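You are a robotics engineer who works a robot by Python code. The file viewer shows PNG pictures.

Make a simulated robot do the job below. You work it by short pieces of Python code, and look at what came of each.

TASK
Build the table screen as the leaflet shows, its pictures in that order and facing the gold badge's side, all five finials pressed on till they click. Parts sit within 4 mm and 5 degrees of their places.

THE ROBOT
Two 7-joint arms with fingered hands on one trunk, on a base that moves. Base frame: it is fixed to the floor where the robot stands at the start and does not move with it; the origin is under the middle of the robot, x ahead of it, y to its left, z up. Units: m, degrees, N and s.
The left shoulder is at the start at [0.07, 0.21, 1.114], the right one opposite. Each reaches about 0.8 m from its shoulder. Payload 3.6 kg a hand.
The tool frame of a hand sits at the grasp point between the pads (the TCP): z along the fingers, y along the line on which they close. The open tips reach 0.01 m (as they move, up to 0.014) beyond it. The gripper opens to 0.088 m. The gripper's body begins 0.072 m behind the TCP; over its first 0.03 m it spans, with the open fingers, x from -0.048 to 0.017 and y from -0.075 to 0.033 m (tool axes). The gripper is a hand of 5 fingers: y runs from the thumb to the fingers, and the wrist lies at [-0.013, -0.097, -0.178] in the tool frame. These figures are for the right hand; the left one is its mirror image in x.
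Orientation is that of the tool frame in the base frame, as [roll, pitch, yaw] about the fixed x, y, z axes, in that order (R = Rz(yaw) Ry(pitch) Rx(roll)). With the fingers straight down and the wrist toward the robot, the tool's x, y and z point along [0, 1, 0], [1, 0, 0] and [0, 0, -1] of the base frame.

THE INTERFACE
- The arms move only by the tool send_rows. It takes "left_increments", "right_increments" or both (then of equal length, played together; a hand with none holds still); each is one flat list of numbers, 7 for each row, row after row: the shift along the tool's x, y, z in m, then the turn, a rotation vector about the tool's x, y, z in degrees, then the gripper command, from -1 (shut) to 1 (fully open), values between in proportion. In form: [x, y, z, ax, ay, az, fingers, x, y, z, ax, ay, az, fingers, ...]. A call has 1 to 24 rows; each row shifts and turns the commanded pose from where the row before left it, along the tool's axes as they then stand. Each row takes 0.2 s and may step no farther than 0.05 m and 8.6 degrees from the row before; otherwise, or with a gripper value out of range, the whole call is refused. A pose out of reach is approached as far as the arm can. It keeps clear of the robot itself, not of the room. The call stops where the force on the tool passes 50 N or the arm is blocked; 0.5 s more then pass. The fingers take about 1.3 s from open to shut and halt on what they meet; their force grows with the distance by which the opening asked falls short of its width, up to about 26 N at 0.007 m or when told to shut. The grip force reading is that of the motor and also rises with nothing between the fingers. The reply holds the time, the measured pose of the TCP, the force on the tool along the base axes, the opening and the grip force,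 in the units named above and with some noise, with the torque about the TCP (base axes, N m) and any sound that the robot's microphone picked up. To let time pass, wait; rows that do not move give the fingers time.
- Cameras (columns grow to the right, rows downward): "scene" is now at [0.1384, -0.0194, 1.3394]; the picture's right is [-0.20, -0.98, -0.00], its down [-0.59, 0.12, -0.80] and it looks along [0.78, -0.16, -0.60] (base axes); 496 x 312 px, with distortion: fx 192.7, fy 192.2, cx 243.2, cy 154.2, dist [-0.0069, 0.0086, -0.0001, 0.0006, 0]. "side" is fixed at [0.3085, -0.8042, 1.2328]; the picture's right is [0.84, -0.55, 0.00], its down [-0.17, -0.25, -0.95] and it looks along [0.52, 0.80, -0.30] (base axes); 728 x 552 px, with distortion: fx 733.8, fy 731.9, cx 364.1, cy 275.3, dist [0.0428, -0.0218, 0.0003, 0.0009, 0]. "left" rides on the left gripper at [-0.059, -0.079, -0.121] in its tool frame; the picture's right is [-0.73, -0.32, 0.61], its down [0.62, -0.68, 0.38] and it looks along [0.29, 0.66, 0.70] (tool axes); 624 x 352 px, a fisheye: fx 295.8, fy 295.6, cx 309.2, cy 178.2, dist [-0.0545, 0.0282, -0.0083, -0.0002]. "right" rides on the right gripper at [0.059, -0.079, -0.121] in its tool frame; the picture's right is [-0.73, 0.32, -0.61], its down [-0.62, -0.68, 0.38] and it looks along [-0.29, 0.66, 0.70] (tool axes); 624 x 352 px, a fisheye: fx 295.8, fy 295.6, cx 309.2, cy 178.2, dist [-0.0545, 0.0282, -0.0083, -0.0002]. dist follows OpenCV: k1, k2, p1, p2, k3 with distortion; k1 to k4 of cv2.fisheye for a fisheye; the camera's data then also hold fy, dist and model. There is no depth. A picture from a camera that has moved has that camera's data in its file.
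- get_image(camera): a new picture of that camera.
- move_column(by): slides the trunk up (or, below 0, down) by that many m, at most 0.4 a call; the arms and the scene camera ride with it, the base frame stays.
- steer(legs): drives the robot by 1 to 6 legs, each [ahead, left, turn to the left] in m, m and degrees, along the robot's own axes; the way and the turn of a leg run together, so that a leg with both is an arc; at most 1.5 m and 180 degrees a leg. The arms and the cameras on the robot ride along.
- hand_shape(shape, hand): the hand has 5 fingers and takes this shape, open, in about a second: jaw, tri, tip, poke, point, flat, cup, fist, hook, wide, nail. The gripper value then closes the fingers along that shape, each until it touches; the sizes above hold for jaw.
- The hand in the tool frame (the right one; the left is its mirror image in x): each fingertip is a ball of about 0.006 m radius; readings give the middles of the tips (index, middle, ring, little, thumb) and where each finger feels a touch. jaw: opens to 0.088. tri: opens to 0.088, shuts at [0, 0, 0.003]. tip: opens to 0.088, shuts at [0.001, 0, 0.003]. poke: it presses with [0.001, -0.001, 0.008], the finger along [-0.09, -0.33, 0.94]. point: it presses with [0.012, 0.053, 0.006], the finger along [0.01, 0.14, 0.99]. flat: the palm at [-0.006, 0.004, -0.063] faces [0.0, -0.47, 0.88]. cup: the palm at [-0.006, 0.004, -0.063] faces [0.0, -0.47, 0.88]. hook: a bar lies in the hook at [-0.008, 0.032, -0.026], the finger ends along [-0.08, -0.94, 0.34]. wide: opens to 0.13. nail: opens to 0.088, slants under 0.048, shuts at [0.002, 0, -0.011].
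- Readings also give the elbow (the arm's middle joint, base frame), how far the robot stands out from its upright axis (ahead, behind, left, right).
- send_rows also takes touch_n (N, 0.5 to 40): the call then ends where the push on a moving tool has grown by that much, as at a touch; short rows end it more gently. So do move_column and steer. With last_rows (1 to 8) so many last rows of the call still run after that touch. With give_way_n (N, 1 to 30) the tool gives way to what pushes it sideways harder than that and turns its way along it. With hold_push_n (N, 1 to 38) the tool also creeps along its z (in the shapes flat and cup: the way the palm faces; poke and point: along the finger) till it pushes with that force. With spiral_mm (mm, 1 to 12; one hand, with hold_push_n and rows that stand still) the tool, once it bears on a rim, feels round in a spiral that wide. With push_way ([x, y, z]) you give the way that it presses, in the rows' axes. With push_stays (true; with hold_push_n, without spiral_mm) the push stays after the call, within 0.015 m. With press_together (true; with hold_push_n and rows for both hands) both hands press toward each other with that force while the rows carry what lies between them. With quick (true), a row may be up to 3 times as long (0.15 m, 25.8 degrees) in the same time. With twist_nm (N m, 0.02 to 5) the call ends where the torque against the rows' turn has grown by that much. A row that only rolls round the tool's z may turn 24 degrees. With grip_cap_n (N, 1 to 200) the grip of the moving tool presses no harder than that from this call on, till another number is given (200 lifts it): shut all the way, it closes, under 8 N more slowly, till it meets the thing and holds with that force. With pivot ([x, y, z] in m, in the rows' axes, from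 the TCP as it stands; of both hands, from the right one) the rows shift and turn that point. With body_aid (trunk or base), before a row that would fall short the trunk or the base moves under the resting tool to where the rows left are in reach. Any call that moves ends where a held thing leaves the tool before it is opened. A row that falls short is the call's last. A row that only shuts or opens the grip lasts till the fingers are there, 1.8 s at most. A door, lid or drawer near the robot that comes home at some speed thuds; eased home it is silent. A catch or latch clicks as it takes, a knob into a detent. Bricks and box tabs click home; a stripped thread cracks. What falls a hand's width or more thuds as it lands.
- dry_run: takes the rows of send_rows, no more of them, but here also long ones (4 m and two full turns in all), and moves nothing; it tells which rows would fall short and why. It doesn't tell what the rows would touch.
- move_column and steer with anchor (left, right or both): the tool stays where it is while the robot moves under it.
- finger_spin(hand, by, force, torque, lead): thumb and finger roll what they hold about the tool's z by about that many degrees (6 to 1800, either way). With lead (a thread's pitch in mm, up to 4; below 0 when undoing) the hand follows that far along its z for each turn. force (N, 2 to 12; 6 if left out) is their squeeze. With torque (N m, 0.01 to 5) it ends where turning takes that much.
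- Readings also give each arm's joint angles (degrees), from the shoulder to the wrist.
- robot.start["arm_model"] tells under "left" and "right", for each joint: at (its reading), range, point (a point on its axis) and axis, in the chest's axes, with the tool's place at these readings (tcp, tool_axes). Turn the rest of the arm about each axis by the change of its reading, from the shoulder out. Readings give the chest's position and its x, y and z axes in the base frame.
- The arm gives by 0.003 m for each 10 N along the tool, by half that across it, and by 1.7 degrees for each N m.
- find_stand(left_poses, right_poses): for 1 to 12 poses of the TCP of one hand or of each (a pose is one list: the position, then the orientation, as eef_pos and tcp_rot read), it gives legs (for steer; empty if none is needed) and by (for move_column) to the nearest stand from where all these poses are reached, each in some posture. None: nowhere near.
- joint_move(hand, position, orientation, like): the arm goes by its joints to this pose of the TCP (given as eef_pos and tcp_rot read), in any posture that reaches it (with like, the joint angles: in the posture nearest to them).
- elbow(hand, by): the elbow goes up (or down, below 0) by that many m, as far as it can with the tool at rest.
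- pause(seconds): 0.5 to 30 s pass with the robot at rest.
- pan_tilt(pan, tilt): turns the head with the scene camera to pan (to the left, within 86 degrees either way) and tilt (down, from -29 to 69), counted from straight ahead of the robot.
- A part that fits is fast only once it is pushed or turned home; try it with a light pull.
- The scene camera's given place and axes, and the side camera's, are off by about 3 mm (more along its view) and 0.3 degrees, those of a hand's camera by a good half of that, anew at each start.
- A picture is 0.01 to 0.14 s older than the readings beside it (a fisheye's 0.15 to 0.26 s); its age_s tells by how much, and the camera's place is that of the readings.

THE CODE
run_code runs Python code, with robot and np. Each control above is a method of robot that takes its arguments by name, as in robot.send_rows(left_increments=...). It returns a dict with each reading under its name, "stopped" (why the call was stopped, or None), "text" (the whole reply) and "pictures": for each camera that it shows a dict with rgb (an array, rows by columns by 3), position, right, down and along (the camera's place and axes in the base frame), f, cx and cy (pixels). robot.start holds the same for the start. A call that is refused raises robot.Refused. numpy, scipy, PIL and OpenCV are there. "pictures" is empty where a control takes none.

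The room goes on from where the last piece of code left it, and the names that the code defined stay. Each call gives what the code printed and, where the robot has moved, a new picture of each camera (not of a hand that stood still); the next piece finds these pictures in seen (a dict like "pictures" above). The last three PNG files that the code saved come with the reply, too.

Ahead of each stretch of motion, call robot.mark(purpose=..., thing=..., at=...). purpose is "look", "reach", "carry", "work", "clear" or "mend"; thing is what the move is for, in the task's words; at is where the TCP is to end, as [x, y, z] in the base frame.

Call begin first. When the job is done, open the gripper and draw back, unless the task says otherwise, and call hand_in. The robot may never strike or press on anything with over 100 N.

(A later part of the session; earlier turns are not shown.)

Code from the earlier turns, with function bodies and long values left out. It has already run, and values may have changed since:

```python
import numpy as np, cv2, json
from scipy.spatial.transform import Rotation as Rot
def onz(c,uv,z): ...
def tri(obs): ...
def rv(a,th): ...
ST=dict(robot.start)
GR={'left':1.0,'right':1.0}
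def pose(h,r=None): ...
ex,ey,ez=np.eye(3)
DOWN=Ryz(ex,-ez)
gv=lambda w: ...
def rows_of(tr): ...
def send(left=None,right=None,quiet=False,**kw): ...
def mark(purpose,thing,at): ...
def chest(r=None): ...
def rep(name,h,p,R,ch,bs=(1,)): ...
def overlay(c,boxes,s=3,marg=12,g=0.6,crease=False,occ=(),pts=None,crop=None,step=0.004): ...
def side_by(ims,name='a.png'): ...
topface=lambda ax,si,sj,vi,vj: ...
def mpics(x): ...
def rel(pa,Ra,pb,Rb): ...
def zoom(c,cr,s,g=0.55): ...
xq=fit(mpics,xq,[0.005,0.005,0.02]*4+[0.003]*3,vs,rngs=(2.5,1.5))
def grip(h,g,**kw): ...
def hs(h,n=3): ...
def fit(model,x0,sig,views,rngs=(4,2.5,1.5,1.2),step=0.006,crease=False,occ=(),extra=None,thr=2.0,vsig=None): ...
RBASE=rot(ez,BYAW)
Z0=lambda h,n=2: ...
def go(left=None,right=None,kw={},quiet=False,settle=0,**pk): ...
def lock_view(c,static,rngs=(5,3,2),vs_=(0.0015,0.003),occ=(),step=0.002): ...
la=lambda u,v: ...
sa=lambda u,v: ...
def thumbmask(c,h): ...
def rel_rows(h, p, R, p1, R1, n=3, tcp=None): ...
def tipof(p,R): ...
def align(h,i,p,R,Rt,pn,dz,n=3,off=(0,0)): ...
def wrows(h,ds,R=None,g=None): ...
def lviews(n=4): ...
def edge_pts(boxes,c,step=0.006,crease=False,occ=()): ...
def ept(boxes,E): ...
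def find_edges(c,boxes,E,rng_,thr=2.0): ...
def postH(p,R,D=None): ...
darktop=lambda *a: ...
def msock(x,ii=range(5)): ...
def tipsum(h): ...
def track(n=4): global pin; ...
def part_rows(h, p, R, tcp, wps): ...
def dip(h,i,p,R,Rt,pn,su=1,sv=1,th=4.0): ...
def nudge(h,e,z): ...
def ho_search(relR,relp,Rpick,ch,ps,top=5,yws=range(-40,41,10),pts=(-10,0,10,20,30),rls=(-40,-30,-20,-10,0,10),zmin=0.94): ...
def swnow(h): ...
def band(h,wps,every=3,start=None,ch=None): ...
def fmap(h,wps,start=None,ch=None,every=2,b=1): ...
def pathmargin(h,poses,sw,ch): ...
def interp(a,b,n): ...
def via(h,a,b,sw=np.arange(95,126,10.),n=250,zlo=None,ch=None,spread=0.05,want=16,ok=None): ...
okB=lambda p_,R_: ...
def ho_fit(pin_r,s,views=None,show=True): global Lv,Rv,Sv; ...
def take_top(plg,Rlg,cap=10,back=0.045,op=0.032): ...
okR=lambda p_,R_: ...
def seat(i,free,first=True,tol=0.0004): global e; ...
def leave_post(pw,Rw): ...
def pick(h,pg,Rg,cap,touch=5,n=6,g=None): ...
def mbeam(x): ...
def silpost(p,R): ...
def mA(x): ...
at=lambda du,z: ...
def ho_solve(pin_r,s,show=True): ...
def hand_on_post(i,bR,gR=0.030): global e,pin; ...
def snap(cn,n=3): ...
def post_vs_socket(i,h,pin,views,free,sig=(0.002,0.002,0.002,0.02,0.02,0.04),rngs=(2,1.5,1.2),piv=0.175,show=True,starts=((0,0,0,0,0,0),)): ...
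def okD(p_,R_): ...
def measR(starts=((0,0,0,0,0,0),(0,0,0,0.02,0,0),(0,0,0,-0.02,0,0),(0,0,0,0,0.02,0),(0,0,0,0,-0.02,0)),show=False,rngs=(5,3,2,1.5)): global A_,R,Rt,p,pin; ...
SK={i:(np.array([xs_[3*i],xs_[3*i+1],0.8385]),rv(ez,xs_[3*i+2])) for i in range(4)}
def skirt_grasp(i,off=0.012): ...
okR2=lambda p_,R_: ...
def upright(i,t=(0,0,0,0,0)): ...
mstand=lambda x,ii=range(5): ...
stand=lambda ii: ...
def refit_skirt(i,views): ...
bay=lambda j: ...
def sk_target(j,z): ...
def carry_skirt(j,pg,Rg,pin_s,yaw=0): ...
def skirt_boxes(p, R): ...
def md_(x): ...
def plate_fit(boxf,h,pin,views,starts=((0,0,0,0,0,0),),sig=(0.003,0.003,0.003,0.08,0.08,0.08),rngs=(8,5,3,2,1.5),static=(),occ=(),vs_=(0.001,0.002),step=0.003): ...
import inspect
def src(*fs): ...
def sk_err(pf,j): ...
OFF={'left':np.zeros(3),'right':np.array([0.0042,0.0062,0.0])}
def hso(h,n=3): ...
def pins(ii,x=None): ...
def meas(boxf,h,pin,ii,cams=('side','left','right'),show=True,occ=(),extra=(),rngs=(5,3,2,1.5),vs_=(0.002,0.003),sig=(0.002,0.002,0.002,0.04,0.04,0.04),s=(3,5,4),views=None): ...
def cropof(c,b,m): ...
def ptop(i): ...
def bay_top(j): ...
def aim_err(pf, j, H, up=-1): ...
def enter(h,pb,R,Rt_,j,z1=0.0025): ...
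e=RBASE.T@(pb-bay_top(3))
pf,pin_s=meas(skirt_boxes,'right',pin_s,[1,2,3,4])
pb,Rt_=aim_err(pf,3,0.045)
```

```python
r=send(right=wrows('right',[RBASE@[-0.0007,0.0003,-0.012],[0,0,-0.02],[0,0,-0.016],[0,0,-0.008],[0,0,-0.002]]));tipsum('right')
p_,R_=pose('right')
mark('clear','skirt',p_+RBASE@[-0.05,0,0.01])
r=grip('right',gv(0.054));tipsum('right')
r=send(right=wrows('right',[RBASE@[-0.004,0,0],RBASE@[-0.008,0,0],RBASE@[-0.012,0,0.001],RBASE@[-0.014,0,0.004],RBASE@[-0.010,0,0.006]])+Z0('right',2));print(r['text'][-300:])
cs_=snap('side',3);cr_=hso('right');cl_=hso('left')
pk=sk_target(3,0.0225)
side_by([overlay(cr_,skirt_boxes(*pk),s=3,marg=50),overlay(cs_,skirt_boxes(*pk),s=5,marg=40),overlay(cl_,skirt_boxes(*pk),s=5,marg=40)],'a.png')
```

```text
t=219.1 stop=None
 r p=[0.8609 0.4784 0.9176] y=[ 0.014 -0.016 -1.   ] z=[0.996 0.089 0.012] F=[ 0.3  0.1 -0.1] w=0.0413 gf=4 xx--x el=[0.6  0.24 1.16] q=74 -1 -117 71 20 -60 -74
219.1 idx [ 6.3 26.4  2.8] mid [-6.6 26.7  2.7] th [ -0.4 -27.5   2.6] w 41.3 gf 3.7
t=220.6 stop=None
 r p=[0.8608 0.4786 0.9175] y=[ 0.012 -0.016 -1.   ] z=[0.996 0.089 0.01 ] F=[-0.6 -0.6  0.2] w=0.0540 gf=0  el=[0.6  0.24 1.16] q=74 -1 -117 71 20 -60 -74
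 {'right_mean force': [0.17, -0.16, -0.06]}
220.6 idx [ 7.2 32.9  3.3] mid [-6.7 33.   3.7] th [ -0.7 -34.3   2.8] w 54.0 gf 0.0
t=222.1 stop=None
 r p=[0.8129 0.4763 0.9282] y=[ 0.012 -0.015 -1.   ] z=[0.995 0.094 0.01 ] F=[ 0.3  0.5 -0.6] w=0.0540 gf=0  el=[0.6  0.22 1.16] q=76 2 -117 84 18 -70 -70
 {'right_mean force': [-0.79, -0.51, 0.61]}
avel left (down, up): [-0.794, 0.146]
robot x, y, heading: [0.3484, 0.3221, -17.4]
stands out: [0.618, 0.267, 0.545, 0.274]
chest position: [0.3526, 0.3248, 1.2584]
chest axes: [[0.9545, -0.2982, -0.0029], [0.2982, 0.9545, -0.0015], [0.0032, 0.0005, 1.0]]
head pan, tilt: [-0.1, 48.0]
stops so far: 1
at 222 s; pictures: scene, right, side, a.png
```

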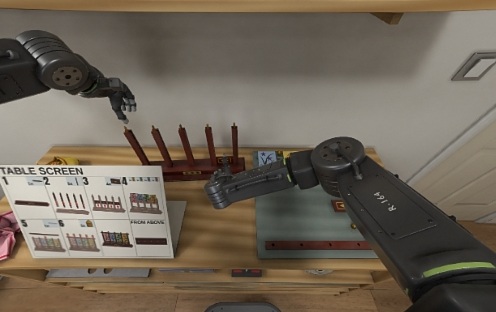

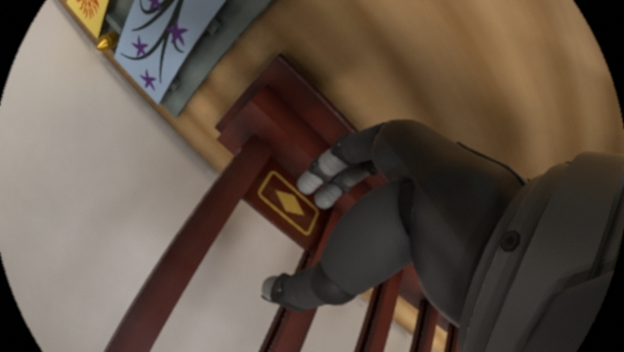

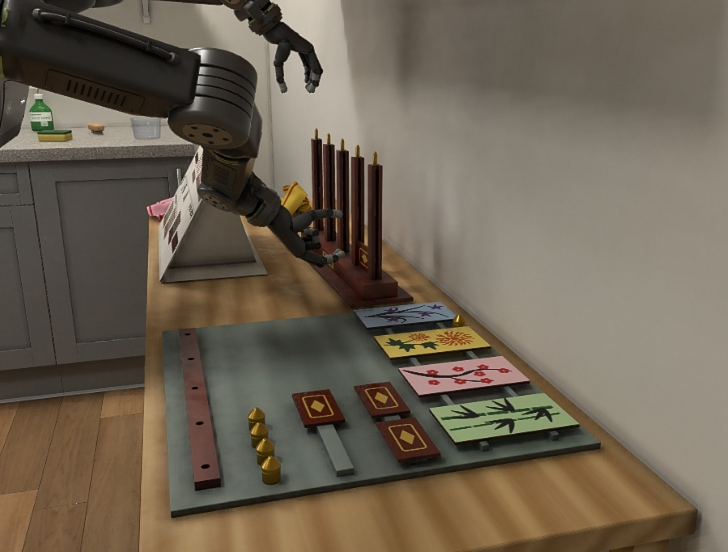

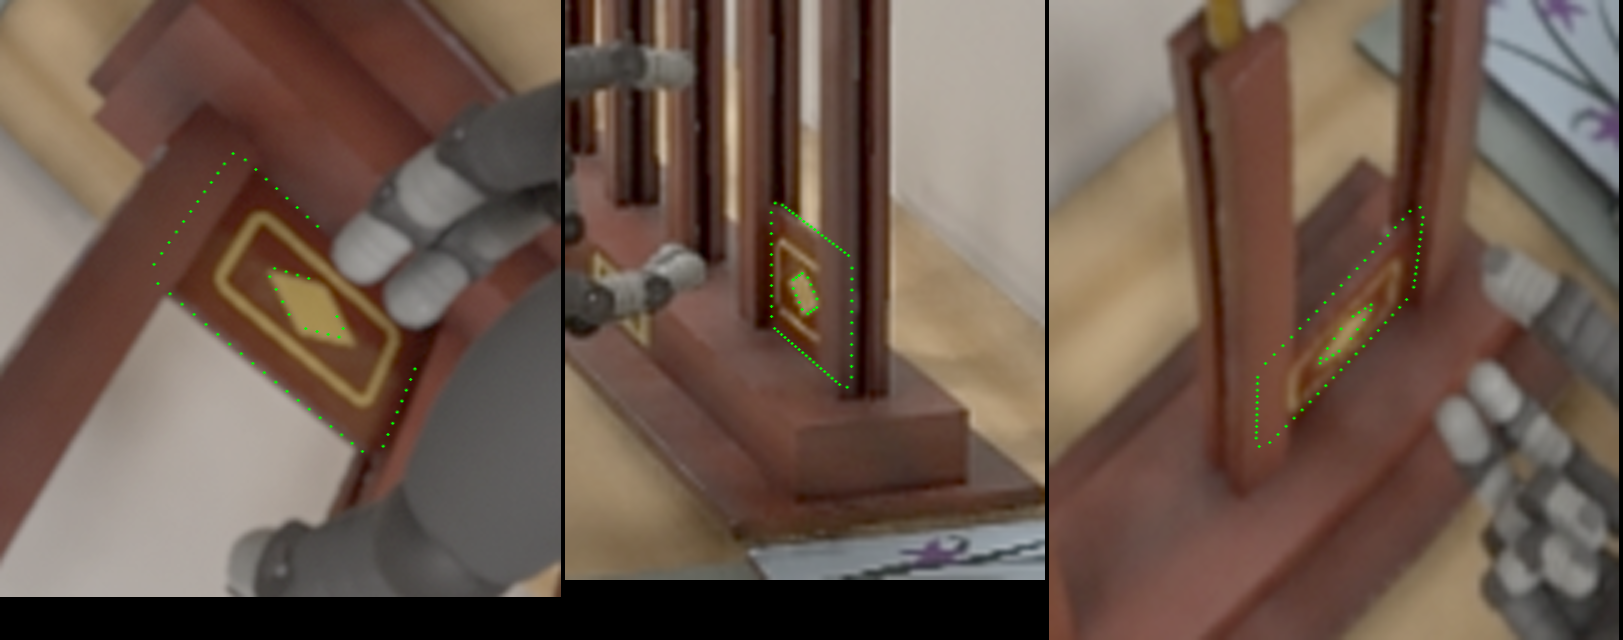

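```python
csn=snap('scene',4)
p_,R_=pose('right');W_=p_+R_@[-0.013,-0.097,-0.178];print(W_,csn['position'])
pts=[W_+[0,d,0] for d in (0,0.02,0.04,0.06)]+[[0.68,0.63,1.085],[0.527,0.63,0.822],[0.72,0.63,0.822]]
side_by([overlay(csn,[],s=7,pts=pts,crop=(130,140,300,270))],'a.png')
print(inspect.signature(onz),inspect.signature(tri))
```

```text
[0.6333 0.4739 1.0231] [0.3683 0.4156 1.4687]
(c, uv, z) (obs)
at 222 s; pictures: a.png
```

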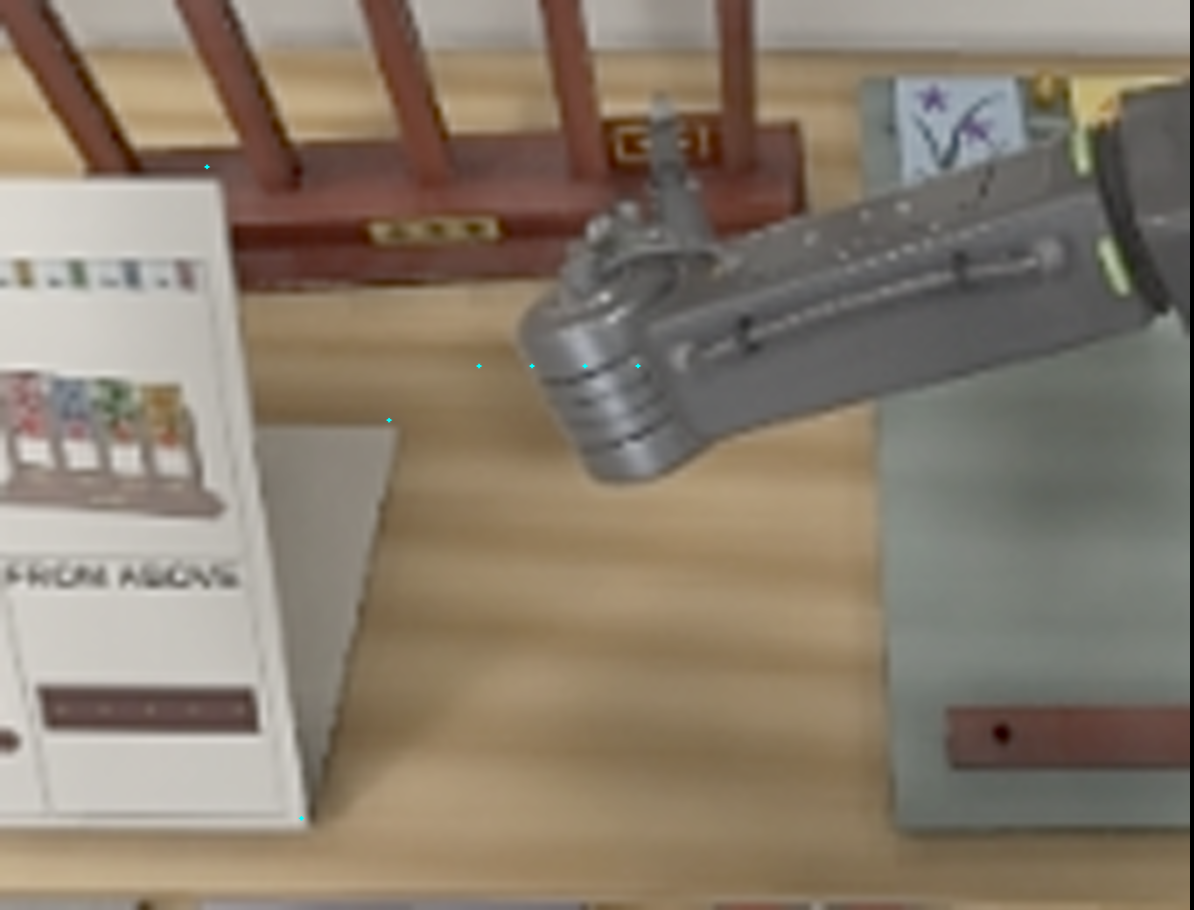

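```python
def back_path(pg,Rg,g,zup=0.03):
    p0,R0=pose('right')
    r_=Rot.from_matrix(R0@Rg.T).as_rotvec();ax=r_/np.linalg.norm(r_);th=np.linalg.norm(r_)
    if ax[0]>0:ax,th=-ax,2*np.pi-th
    a=(p0+[-0.02,-0.05,0.04],rv(ax,th*0.93)@Rg,g);b=pg+[0,0,zup+0.03]
    m=((a[0]+b)/2+[-0.01,0,0.04],rv(ax,th/2)@Rg,g)
    return [a,m,(b,Rg,g),(pg+[0,0,zup],Rg,g,0.5)]
pg,Rg=skirt_grasp(3,0.013);pg[2]=0.8420
wp=back_path(pg,Rg,gv(0.054))
for w in wp: rep('w','right',w[0],w[1],chest())
mark('reach','skirt',pg)
r=go(right=wp,settle=2)
cr_=hs('right',3);cs_=snap('side',3)
def fit_skirt(i,views,free=0.003):
    p_,R_=SK[i];best=None
    for s0 in ((0,0),(0.003,0),(-0.003,0),(0,0.003),(0,-0.003)):
        x=fit(lambda x:skirt_boxes(p_+[x[0],x[1],x[3]],R_@rv(ez,x[2])),[*s0,0,0],[free,free,0.03,0.001],views,rngs=(5,3,2),step=0.003)
        if best is None or fit.score>best[0]:best=(fit.score,x,fit.info)
    x=best[1];print('skirt',i,(x*1000).round(1),best[2]);return (p_+[x[0],x[1],x[3]],R_@rv(ez,x[2]))
cand=fit_skirt(3,[cr_]);print(cand[0])
pr_,Rr_=pose('right');tw=pr_+np.array(ST['right_fingertips'])@Rr_.T
side_by([overlay(cr_,skirt_boxes(*cand),s=3,marg=50,pts=tw[[0,1,4]]),overlay(cs_,skirt_boxes(*cand),s=6,marg=30,pts=tw[[0,1,4]])],'a.png')
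```

```text
w L0.43 |- sw -15..140 b0 m12 q12 -9 -36 100 -30 -69 -136
w L0.36 |- sw -20..130 b115 m13 q98 41 -129 118 26 -67 15
w L0.47 |- sw 10..170 b105 m51 q65 74 -92 89 63 -30 32
w L0.48 |- sw -60..130 b105 m53 q57 72 -86 85 60 -27 32
t=229.6 stop=None
 r p=[ 0.7591 -0.0227  0.8715] y=[ 1.    -0.01   0.003] z=[ 0.004  0.002 -1.   ] F=[ 0.4 -0.3 -0.3] w=0.0540 gf=0  el=[ 0.41 -0.08  1.19] q=57 72 -87 87 57 -27 35
 {'right_mean force': [0.16, -0.05, -0.09]}
skirt 3 [-0.6 -0.8  3.2  0.7] [(63, 0.1)]
[ 0.7608 -0.0354  0.8392]
at 230 s; pictures: scene, right, side, a.png
```

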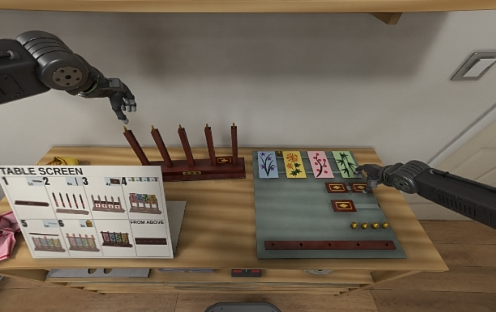

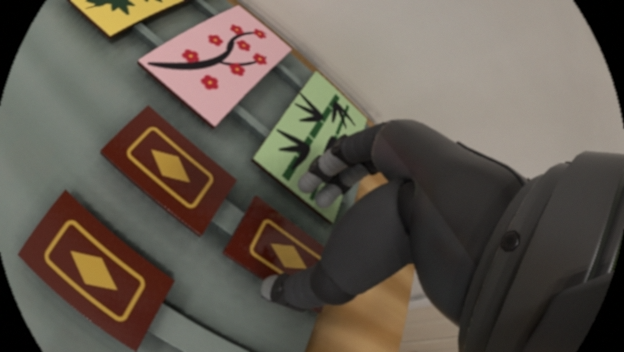

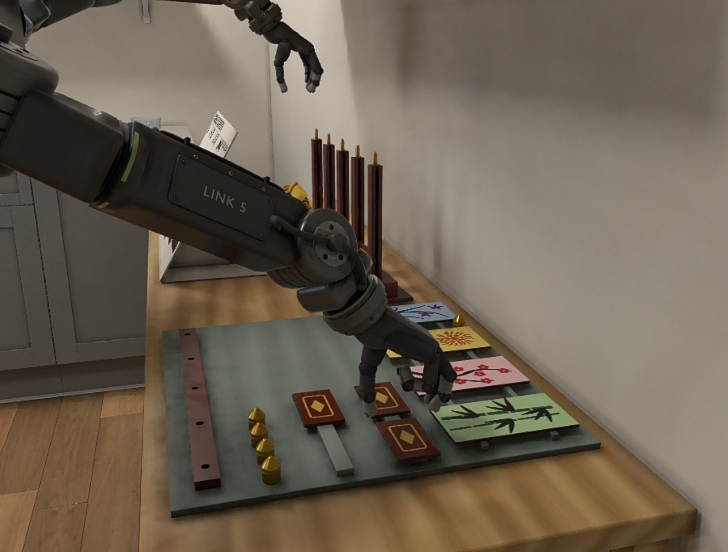

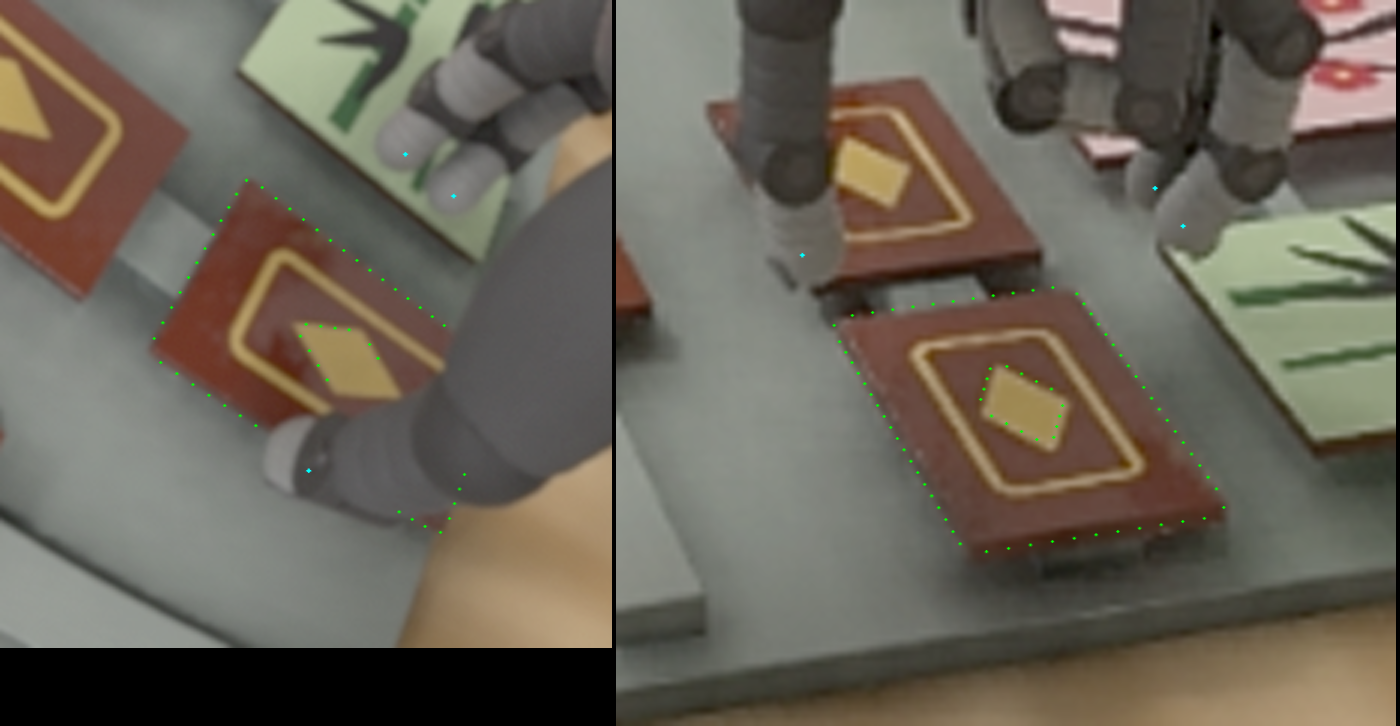

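```python
SK[3]=cand
def down_to(h,pg,Rg,steps=(0.3,0.65,0.9,1.0),settle=2,**kw):
    p0,R0=pose(h);r_=Rot.from_matrix(Rg@R0.T).as_rotvec();tr=[(p0,R0,GR[h])]
    for k,t in enumerate(steps):
        a=min(1,(k+1)/2);tr.append((np.r_[p0[:2]+(pg-p0)[:2]*a,p0[2]+(pg-p0)[2]*t],Rot.from_rotvec(r_*a).as_matrix()@R0,GR[h]))
    return send(**{h:rows_of(tr)+Z0(h,settle)},**kw)
pg,Rg=skirt_grasp(3,0.013);pg[2]=cand[0][2]+0.0035
r=down_to('right',pg,Rg)
cr_=hs('right',3);cand=fit_skirt(3,[cr_]);pin0=rel(*pose('right'),*cand);print(pin0[0]*1000)
pr_,Rr_=pose('right');tw=pr_+np.array(ST['right_fingertips'])@Rr_.T
cs_=snap('side',3)
side_by([overlay(cr_,skirt_boxes(*cand),s=3,marg=50,pts=tw[[0,1,4]]),overlay(cs_,skirt_boxes(*cand),s=6,marg=30,pts=tw[[0,1,4]])],'a.png')
if abs(pin0[0][1])<0.0015 and 0.0025<pin0[0][2]<0.0046:
    r=grip('right',gv(0.038),grip_cap_n=4);tipsum('right')
```

```text
t=230.9 stop=None
 r p=[ 0.762  -0.0205  0.8412] y=[ 1.    -0.     0.002] z=[ 0.002  0.003 -1.   ] F=[ 0.2 -0.4 -0.1] w=0.0540 gf=0  el=[ 0.42 -0.07  1.18] q=54 69 -88 82 56 -24 35
 {'right_mean force': [-0.01, -0.22, -0.34]}
skirt 3 [-0.1  0.2  0.2 -1.6] [(48, 0.12)]
[-14.6566  -1.295    3.5574]
t=232.1 stop=None
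 r p=[ 0.7621 -0.0205  0.8411] y=[ 1.    -0.     0.002] z=[ 0.002  0.003 -1.   ] F=[-0.4 -0.8  0.3] w=0.0408 gf=4 xx--x el=[ 0.42 -0.07  1.18] q=54 69 -88 82 56 -24 35
 {'right_mean force': [0.36, 0.13, 0.08]}
232.1 idx [ 6.3 25.1  4.6] mid [-6.5 25.9  3.2] th [  0.  -27.7   2. ] w 40.8 gf 3.7
at 232 s; pictures: scene, right, side, a.png
```

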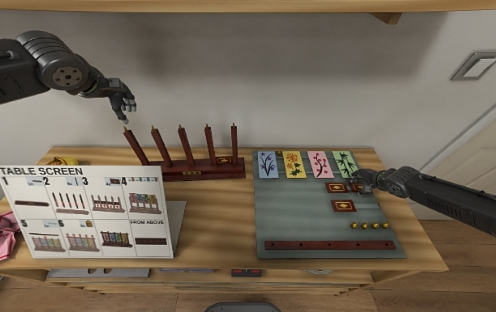

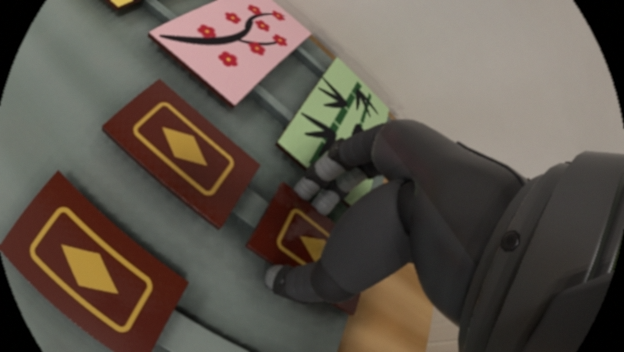

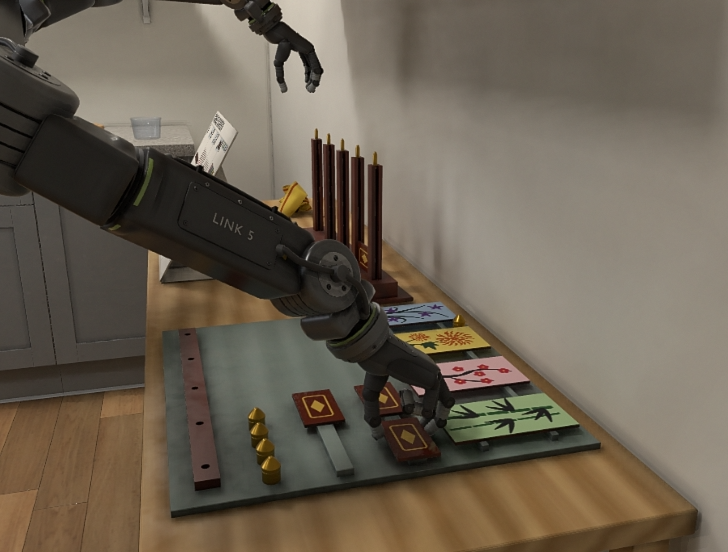

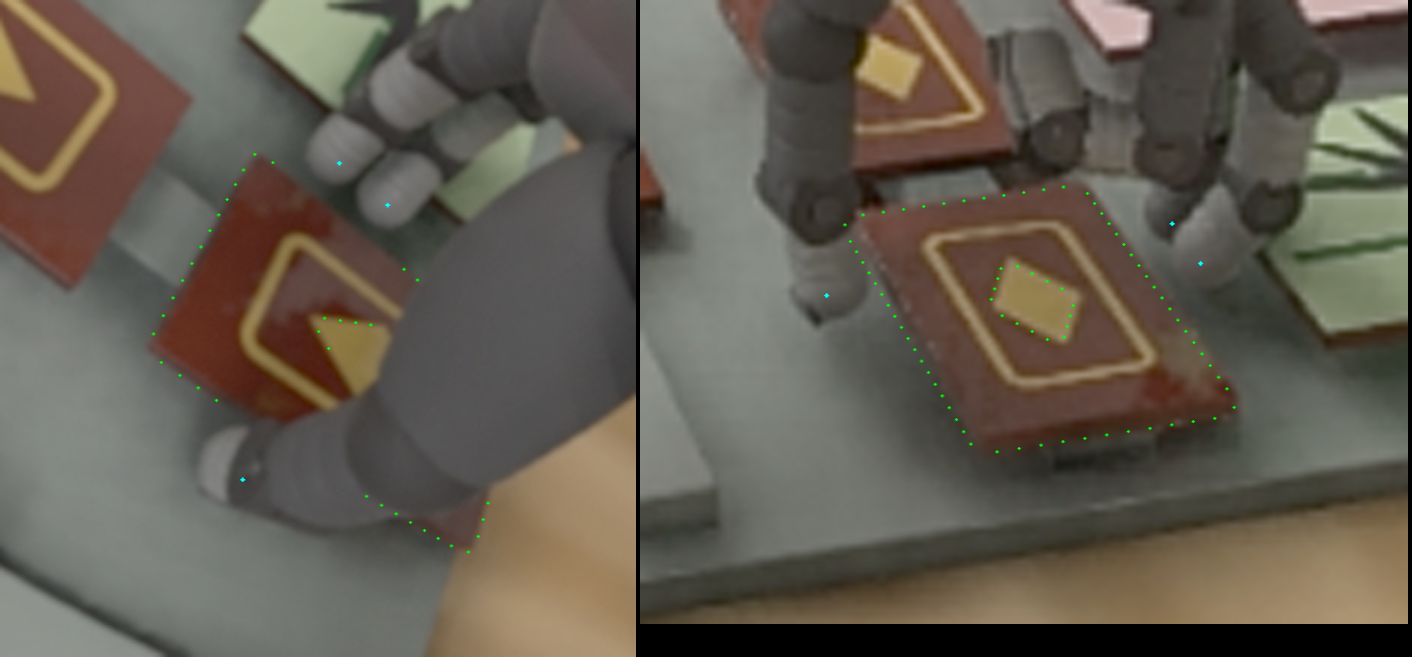

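```python
pg,Rg=pose('right')
mark('carry','skirt',pg+[0,0,0.05])
send(right=wrows('right',[[0,0,0.004],[0,0,0.008],[0,0,0.012],[0,0,0.014],[0,0,0.008]])+Z0('right',2));tipsum('right')
cr_=hs('right',3);cs_=snap('side',3)
pf,pin_s=plate_fit(skirt_boxes,'right',pin0,[cr_,cs_],starts=((0,0,0,0,0,0),(0,0,0,0.1,0,0),(0,0,0,-0.1,0,0)),sig=(0.003,0.003,0.003,0.15,0.15,0.1),vs_=(0.002,0.002))
print(pin_s[0]*1000,Rot.from_matrix(pin_s[1]@DOWN).as_rotvec(degrees=True))
fv=plate_fit.views
side_by([overlay(fv[0],skirt_boxes(*pf),s=3,marg=50),overlay(fv[1],skirt_boxes(*pf),s=6,marg=30)],'a.png')
```

```text
t=233.7 stop=None
 r p=[ 0.7627 -0.0187  0.8877] y=[ 1.    -0.     0.003] z=[ 0.003  0.002 -1.   ] F=[-0.2 -0.5 -1.2] w=0.0408 gf=4 xx--x el=[ 0.4  -0.08  1.2 ] q=58 74 -86 89 59 -29 33
 {'right_mean force': [-0.59, 0.18, -0.06]}
233.7 idx [ 6.9 25.8  2.8] mid [-7.1 25.9  4.5] th [ -1.3 -28.1   1.7] w 40.8 gf 3.5
score 108 [(40, 0.18), (101, 0.13)] in hand moved [0.2 0.7 0.5] [-1.1  3.8  0.3] sd [0.5 1.3 0.7] [0.2 0.4 0.2]
[-14.4891  -0.5726   4.0715] [-1.0411  3.5688  0.4149]
at 234 s; pictures: scene, right, side, a.png
```

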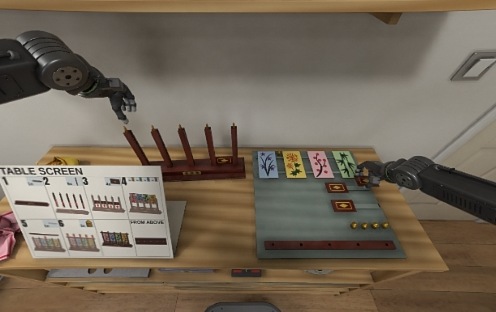

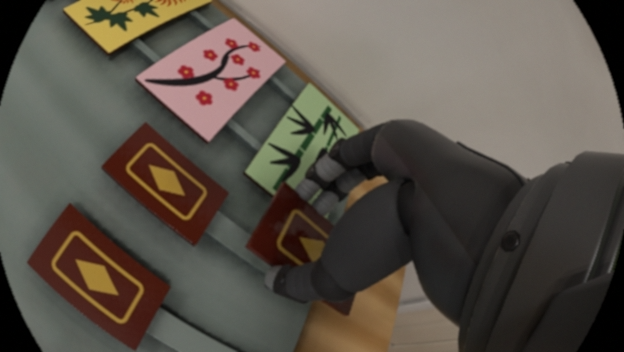

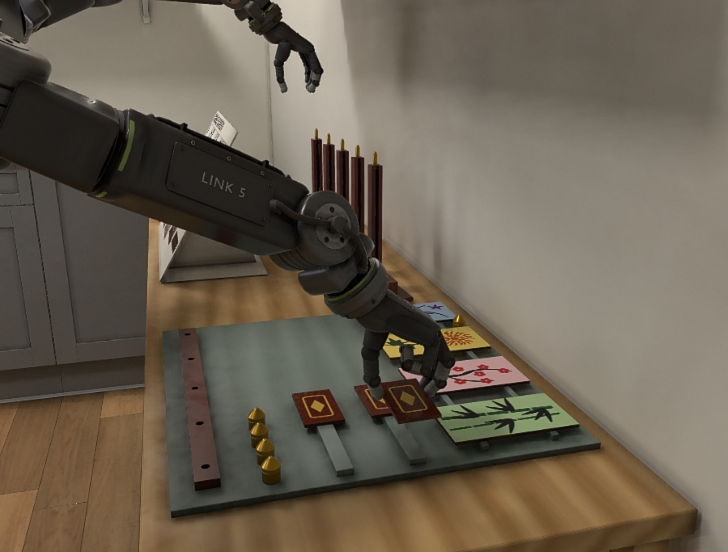

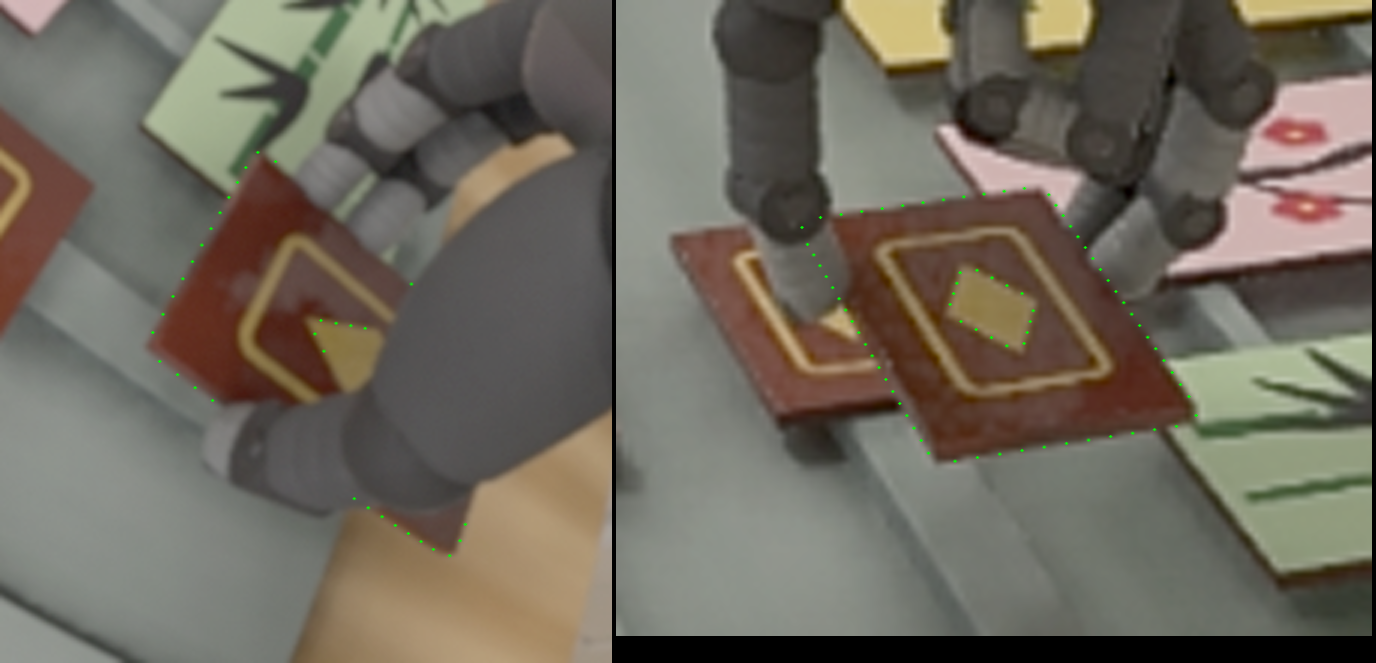

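```python
OFF['right']=np.array([0.002,0.005,0.0015])
wp,pr,Rr=carry_skirt(2,pg,Rg,pin_s)
wp=[(w[0]-OFF['right'],*w[1:]) for w in wp[1:]]
for w in wp: rep('w','right',w[0],w[1],chest())
mark('carry','skirt',pr)
r=go(right=wp,settle=2);tipsum('right')
pf,pin_s=meas(skirt_boxes,'right',pin_s,[1,2,3,4],rngs=(8,5,3,2,1.5));pb,Rt_=aim_err(pf,2,0.045)
```

```text
w L0.37 |- sw 100..135 b120 m12 q105 30 -130 116 34 -68 20
w L0.46 |- sw 105..150 b125 m12 q105 -9 -121 92 46 -68 -65
w L0.50 |- sw 85..145 b115 m13 q97 -10 -115 78 43 -67 -77
t=236.0 stop=stopped in row 10 (right hand): the held thing left the tool; the commanded pose is now the measured one
 r p=[0.7706 0.1478 0.9602] y=[ 0.787  0.587 -0.19 ] z=[ 0.243 -0.578 -0.779] F=[-0.3  0.   0. ] w=0.0377 gf=0  el=[ 0.48 -0.04  1.19] q=70 58 -91 114 30 -66 20
 {'heard': 'thud', 'stopped in row 10 (right hand)': 'the held thing left the tool; the commanded pose is now the measured one'}
236.0 idx [ 6.7 24.7  2.3] mid [-6.8 24.9  3.2] th [  0.2 -26.2   3.3] w 37.7 gf 0.0
score 1143 [(15, 0.46), (894, 0.24), (1164, 0.28)] in hand moved [ 2.   2.6 -0.2] [-0.6  1.4 -3.5] sd [1.3 1.1 0.3] [0.4 0.6 0.4]
  off right [2.6 3.4 2.6]
  off left [ 4.   2.6 -1. ]
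lower edge err mm [ -84.8 -415.4  -83.2] deg [ 90.1   4.3 -90.7]
at 236 s; pictures: scene, right, side, a.png
```

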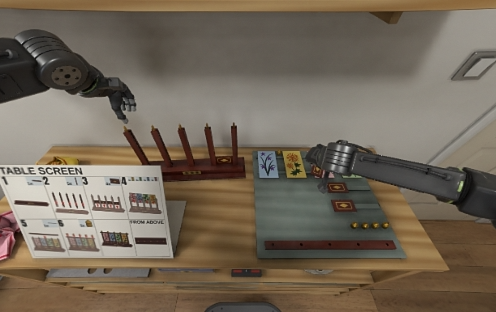

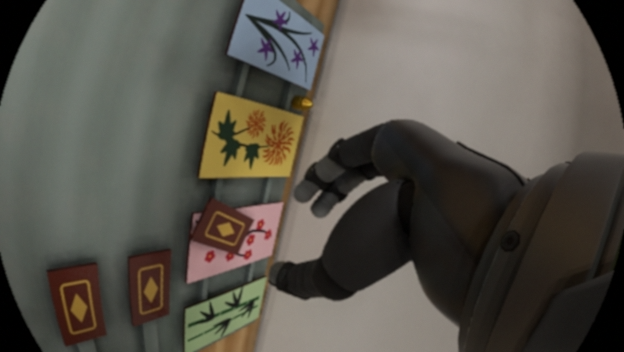

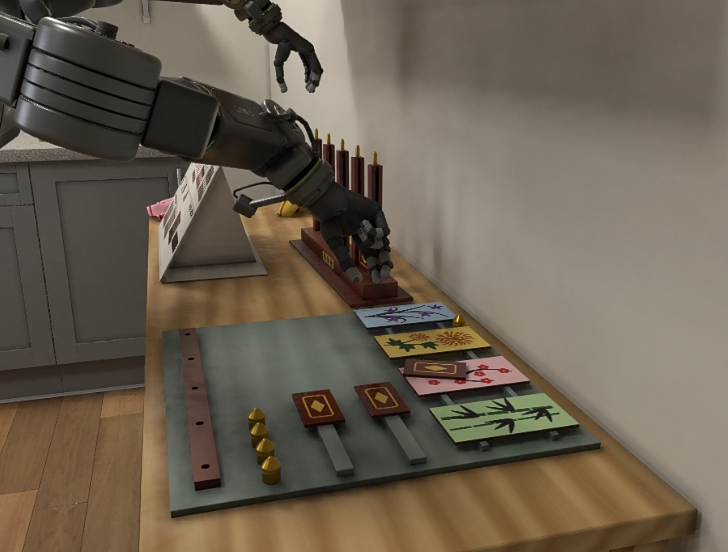

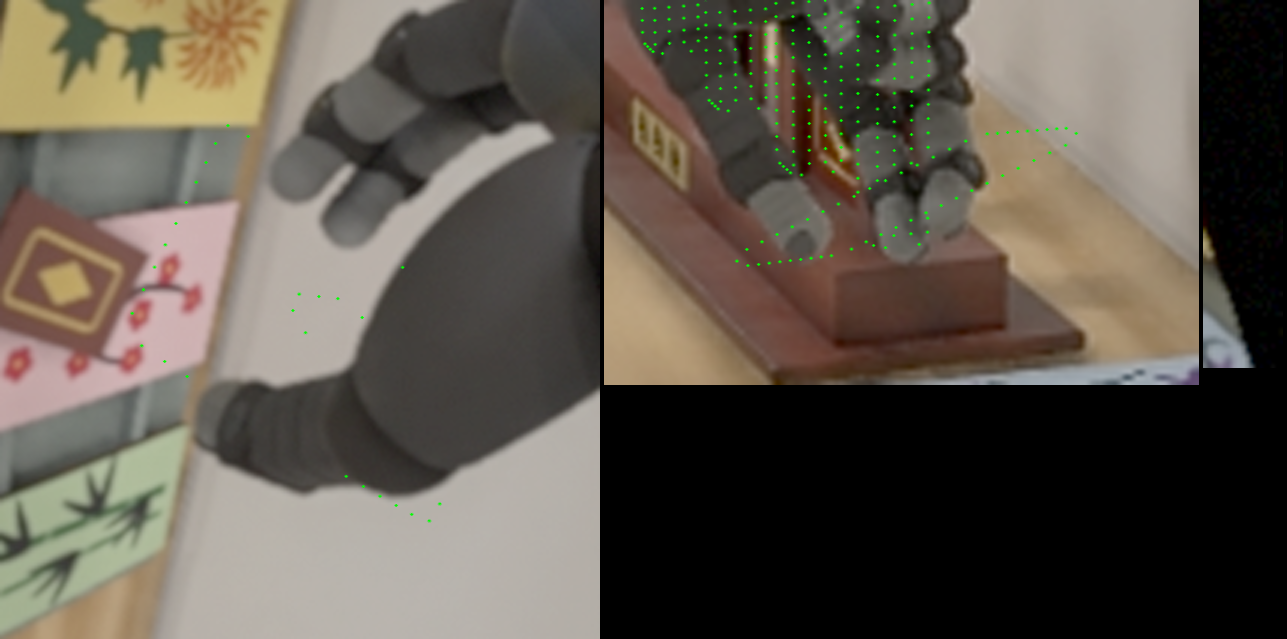

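```python
cr_=hs('right',4);cs_=snap('side',4);csn=snap('scene',4)
print(xq);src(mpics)
side_by([zoom(cr_,(150,160,310,320),6,0.7)],'a.png')
side_by([zoom(cs_,(370,320,560,420),7,0.7)],'b.png')
```

```text
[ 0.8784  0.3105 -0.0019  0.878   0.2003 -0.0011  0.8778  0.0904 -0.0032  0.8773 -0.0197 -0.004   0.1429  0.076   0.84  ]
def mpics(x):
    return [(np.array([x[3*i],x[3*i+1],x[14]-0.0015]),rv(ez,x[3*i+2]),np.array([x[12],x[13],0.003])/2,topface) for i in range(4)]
at 236 s; pictures: a.png, b.png
```

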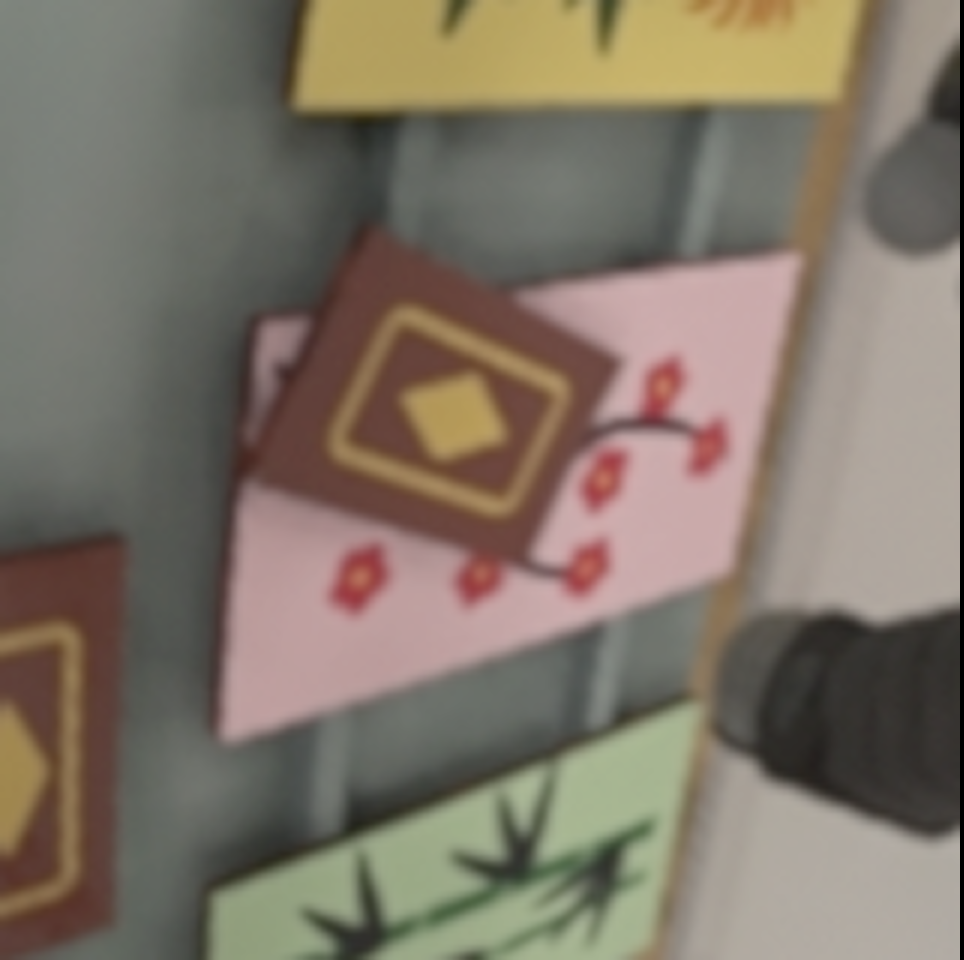

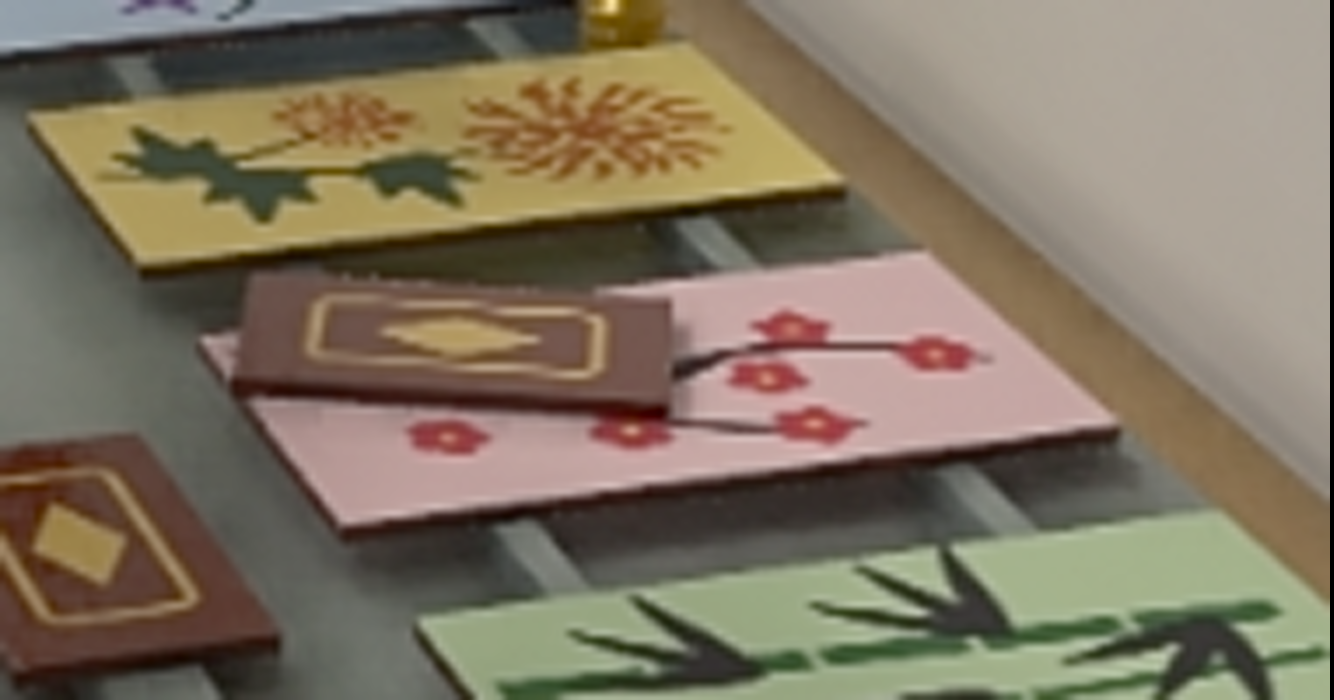

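```python
pb_=mpics(xq);ks=lock_view(cs_,[pb_[i] for i in (0,1,3)]+skirt_boxes(*SK[0])+skirt_boxes(*SK[2]),vs_=(0.003,0.003));print(fit.info,fit.dv*1000)
kr=lock_view(cr_,[pb_[i] for i in (0,1,3)]+skirt_boxes(*SK[0])+skirt_boxes(*SK[2]),vs_=(0.003,0.004));print(fit.info,fit.dv*1000)
cn=np.array([onz(kr,np.array([150+x/6,160+y/6]),0.843) for x,y in ((372,228),(625,358),(527,560),(248,482))]);print(cn)
c0=cn.mean(0);d=cn[1]-cn[0]+cn[2]-cn[3];yaw=np.arctan2(d[1],d[0])+np.pi/2
msk=lambda x:skirt_boxes(np.array([x[0],x[1],x[3]]),rv(ez,x[2]))
mp=lambda x:[(np.array([x[4],x[5],0.8385]),rv(ez,x[6]),pb_[2][2],topface)]
x=fit(lambda x:msk(x)+mp(x),[c0[0],c0[1],yaw,0.8415,*xq[6:9]],[0.003,0.003,0.05,0.001,0.002,0.002,0.02],[kr,ks],rngs=(4,3,2),step=0.003);print(x,np.degrees(x[2]),fit.info)
SK[3]=(np.array([x[0],x[1],x[3]]),rv(ez,x[2]));xq[6:9]=x[4:7]
side_by([overlay(kr,msk(x)+mp(x),s=5,marg=15),overlay(ks,msk(x)+mp(x),s=5,marg=15)],'a.png')
p_,R_=SK[3]
for sg in (1,-1):print('tip',p_+R_[:,0]*sg*0.0285)
rep('nail','right',p_,R_@DOWN,chest())
```

```text
[(954, 0.15)] [[-5.7348 -0.6337 -1.232  -0.387   4.6509 -3.0314]]
[(447, 0.86)] [[ 0.3494  2.3561 -0.6344  2.8854  3.3289  3.4305]]
[[0.8103 0.1322 0.843 ]
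 [0.8716 0.0994 0.843 ]
 [0.8485 0.0662 0.843 ]
 [0.787  0.097  0.843 ]]
[ 0.8287  0.0999  1.076   0.8418  0.8774  0.0904 -0.0006] 61.65024910711566 [(138, 0.75), (177, 0.18)]
tip [0.8423 0.125  0.8418]
tip [0.8152 0.0748 0.8418]
nail L0.58 |- sw 25..125 b100 m30 q64 42 -91 44 131 -51 -82
at 236 s; pictures: a.png
```

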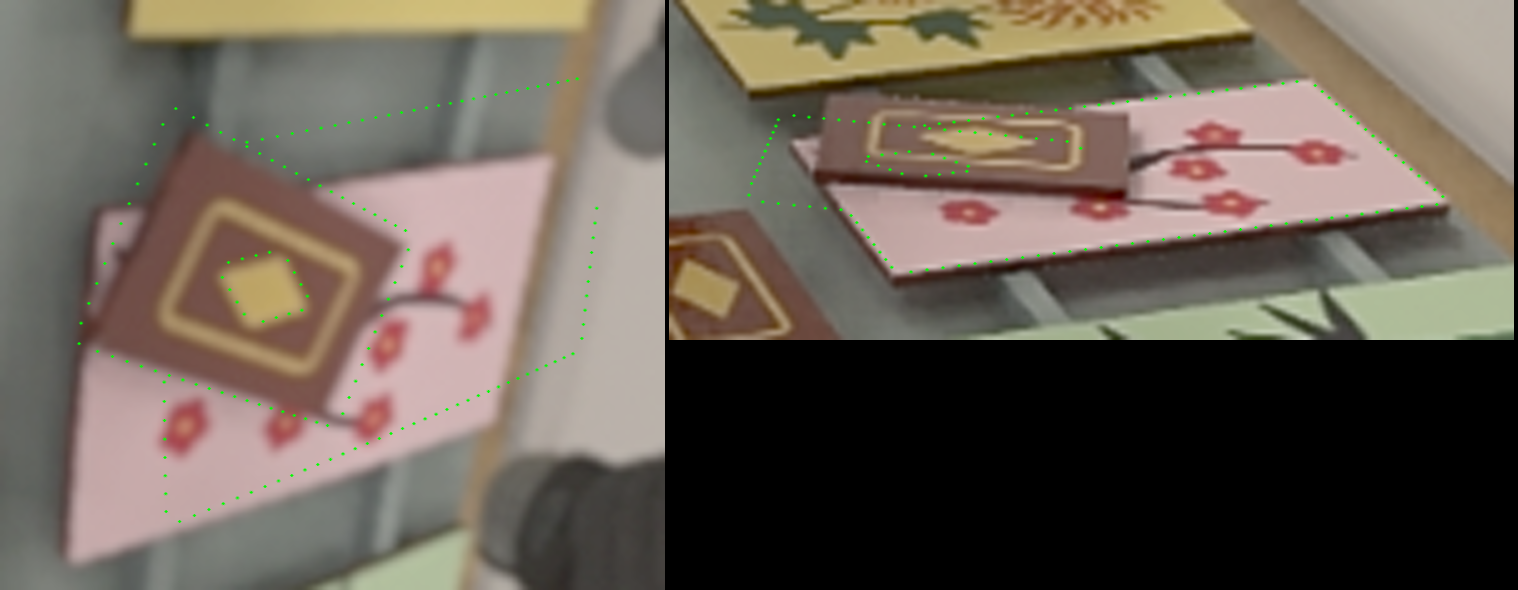

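```python
cn=np.array([onz(ks,np.array([370+x/7-.43,320+y/7-.43]),0.843) for x,y in ((255,272),(670,300),(668,400),(233,378))]);print(cn)
c0=cn.mean(0);d=cn[1]-cn[0]+cn[2]-cn[3];yaw=np.arctan2(d[1],d[0])+np.pi/2
x=fit(lambda x:msk(x)+mp(x),[c0[0],c0[1],yaw,0.8415,*xq[6:9]],[0.003,0.003,0.05,0.0003,0.002,0.002,0.02],[ks],rngs=(4,3,2),step=0.003);print(x,np.degrees(x[2]),fit.info)
SK[3]=(np.array([x[0],x[1],x[3]]),rv(ez,x[2]));xq[6:9]=x[4:7]
side_by([overlay(ks,msk(x)+mp(x),s=7,marg=15)],'a.png')
p_,R_=SK[3]
for sg in (1,-1):print('tip',p_+R_[:,0]*sg*0.0285)
rep('nail','right',p_,R_@DOWN,chest())
print(pose('right'),cr_['position'],cr_.get('age_s'),[k for k in cr_.keys()])
```

```text
[[0.8226 0.1466 0.843 ]
 [0.8914 0.1148 0.843 ]
 [0.8741 0.0761 0.843 ]
 [0.8039 0.1047 0.843 ]]
[ 0.8479  0.1103  1.1476  0.8416  0.8772  0.0905 -0.0007] 65.75138402166043 [(195, 0.19)]
tip [0.8596 0.1363 0.8416]
tip [0.8362 0.0843 0.8416]
nail L0.60 |- sw 5..120 b105 m22 q67 32 -97 27 141 -58 -92
(array([0.7706, 0.1478, 0.9602]), array([[-0.5669,  0.7871,  0.2431],
       [ 0.5669,  0.5869, -0.578 ],
       [-0.5976, -0.1899, -0.779 ]])) [0.6432 0.2064 1.0343] 0.23 ['position', 'right', 'down', 'along', 'f', 'cx', 'cy', 'fy', 'dist', 'model', 'age_s', 'rgb', 'tcp', 'raw', 'name', 'mask']
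at 236 s; pictures: a.png
```

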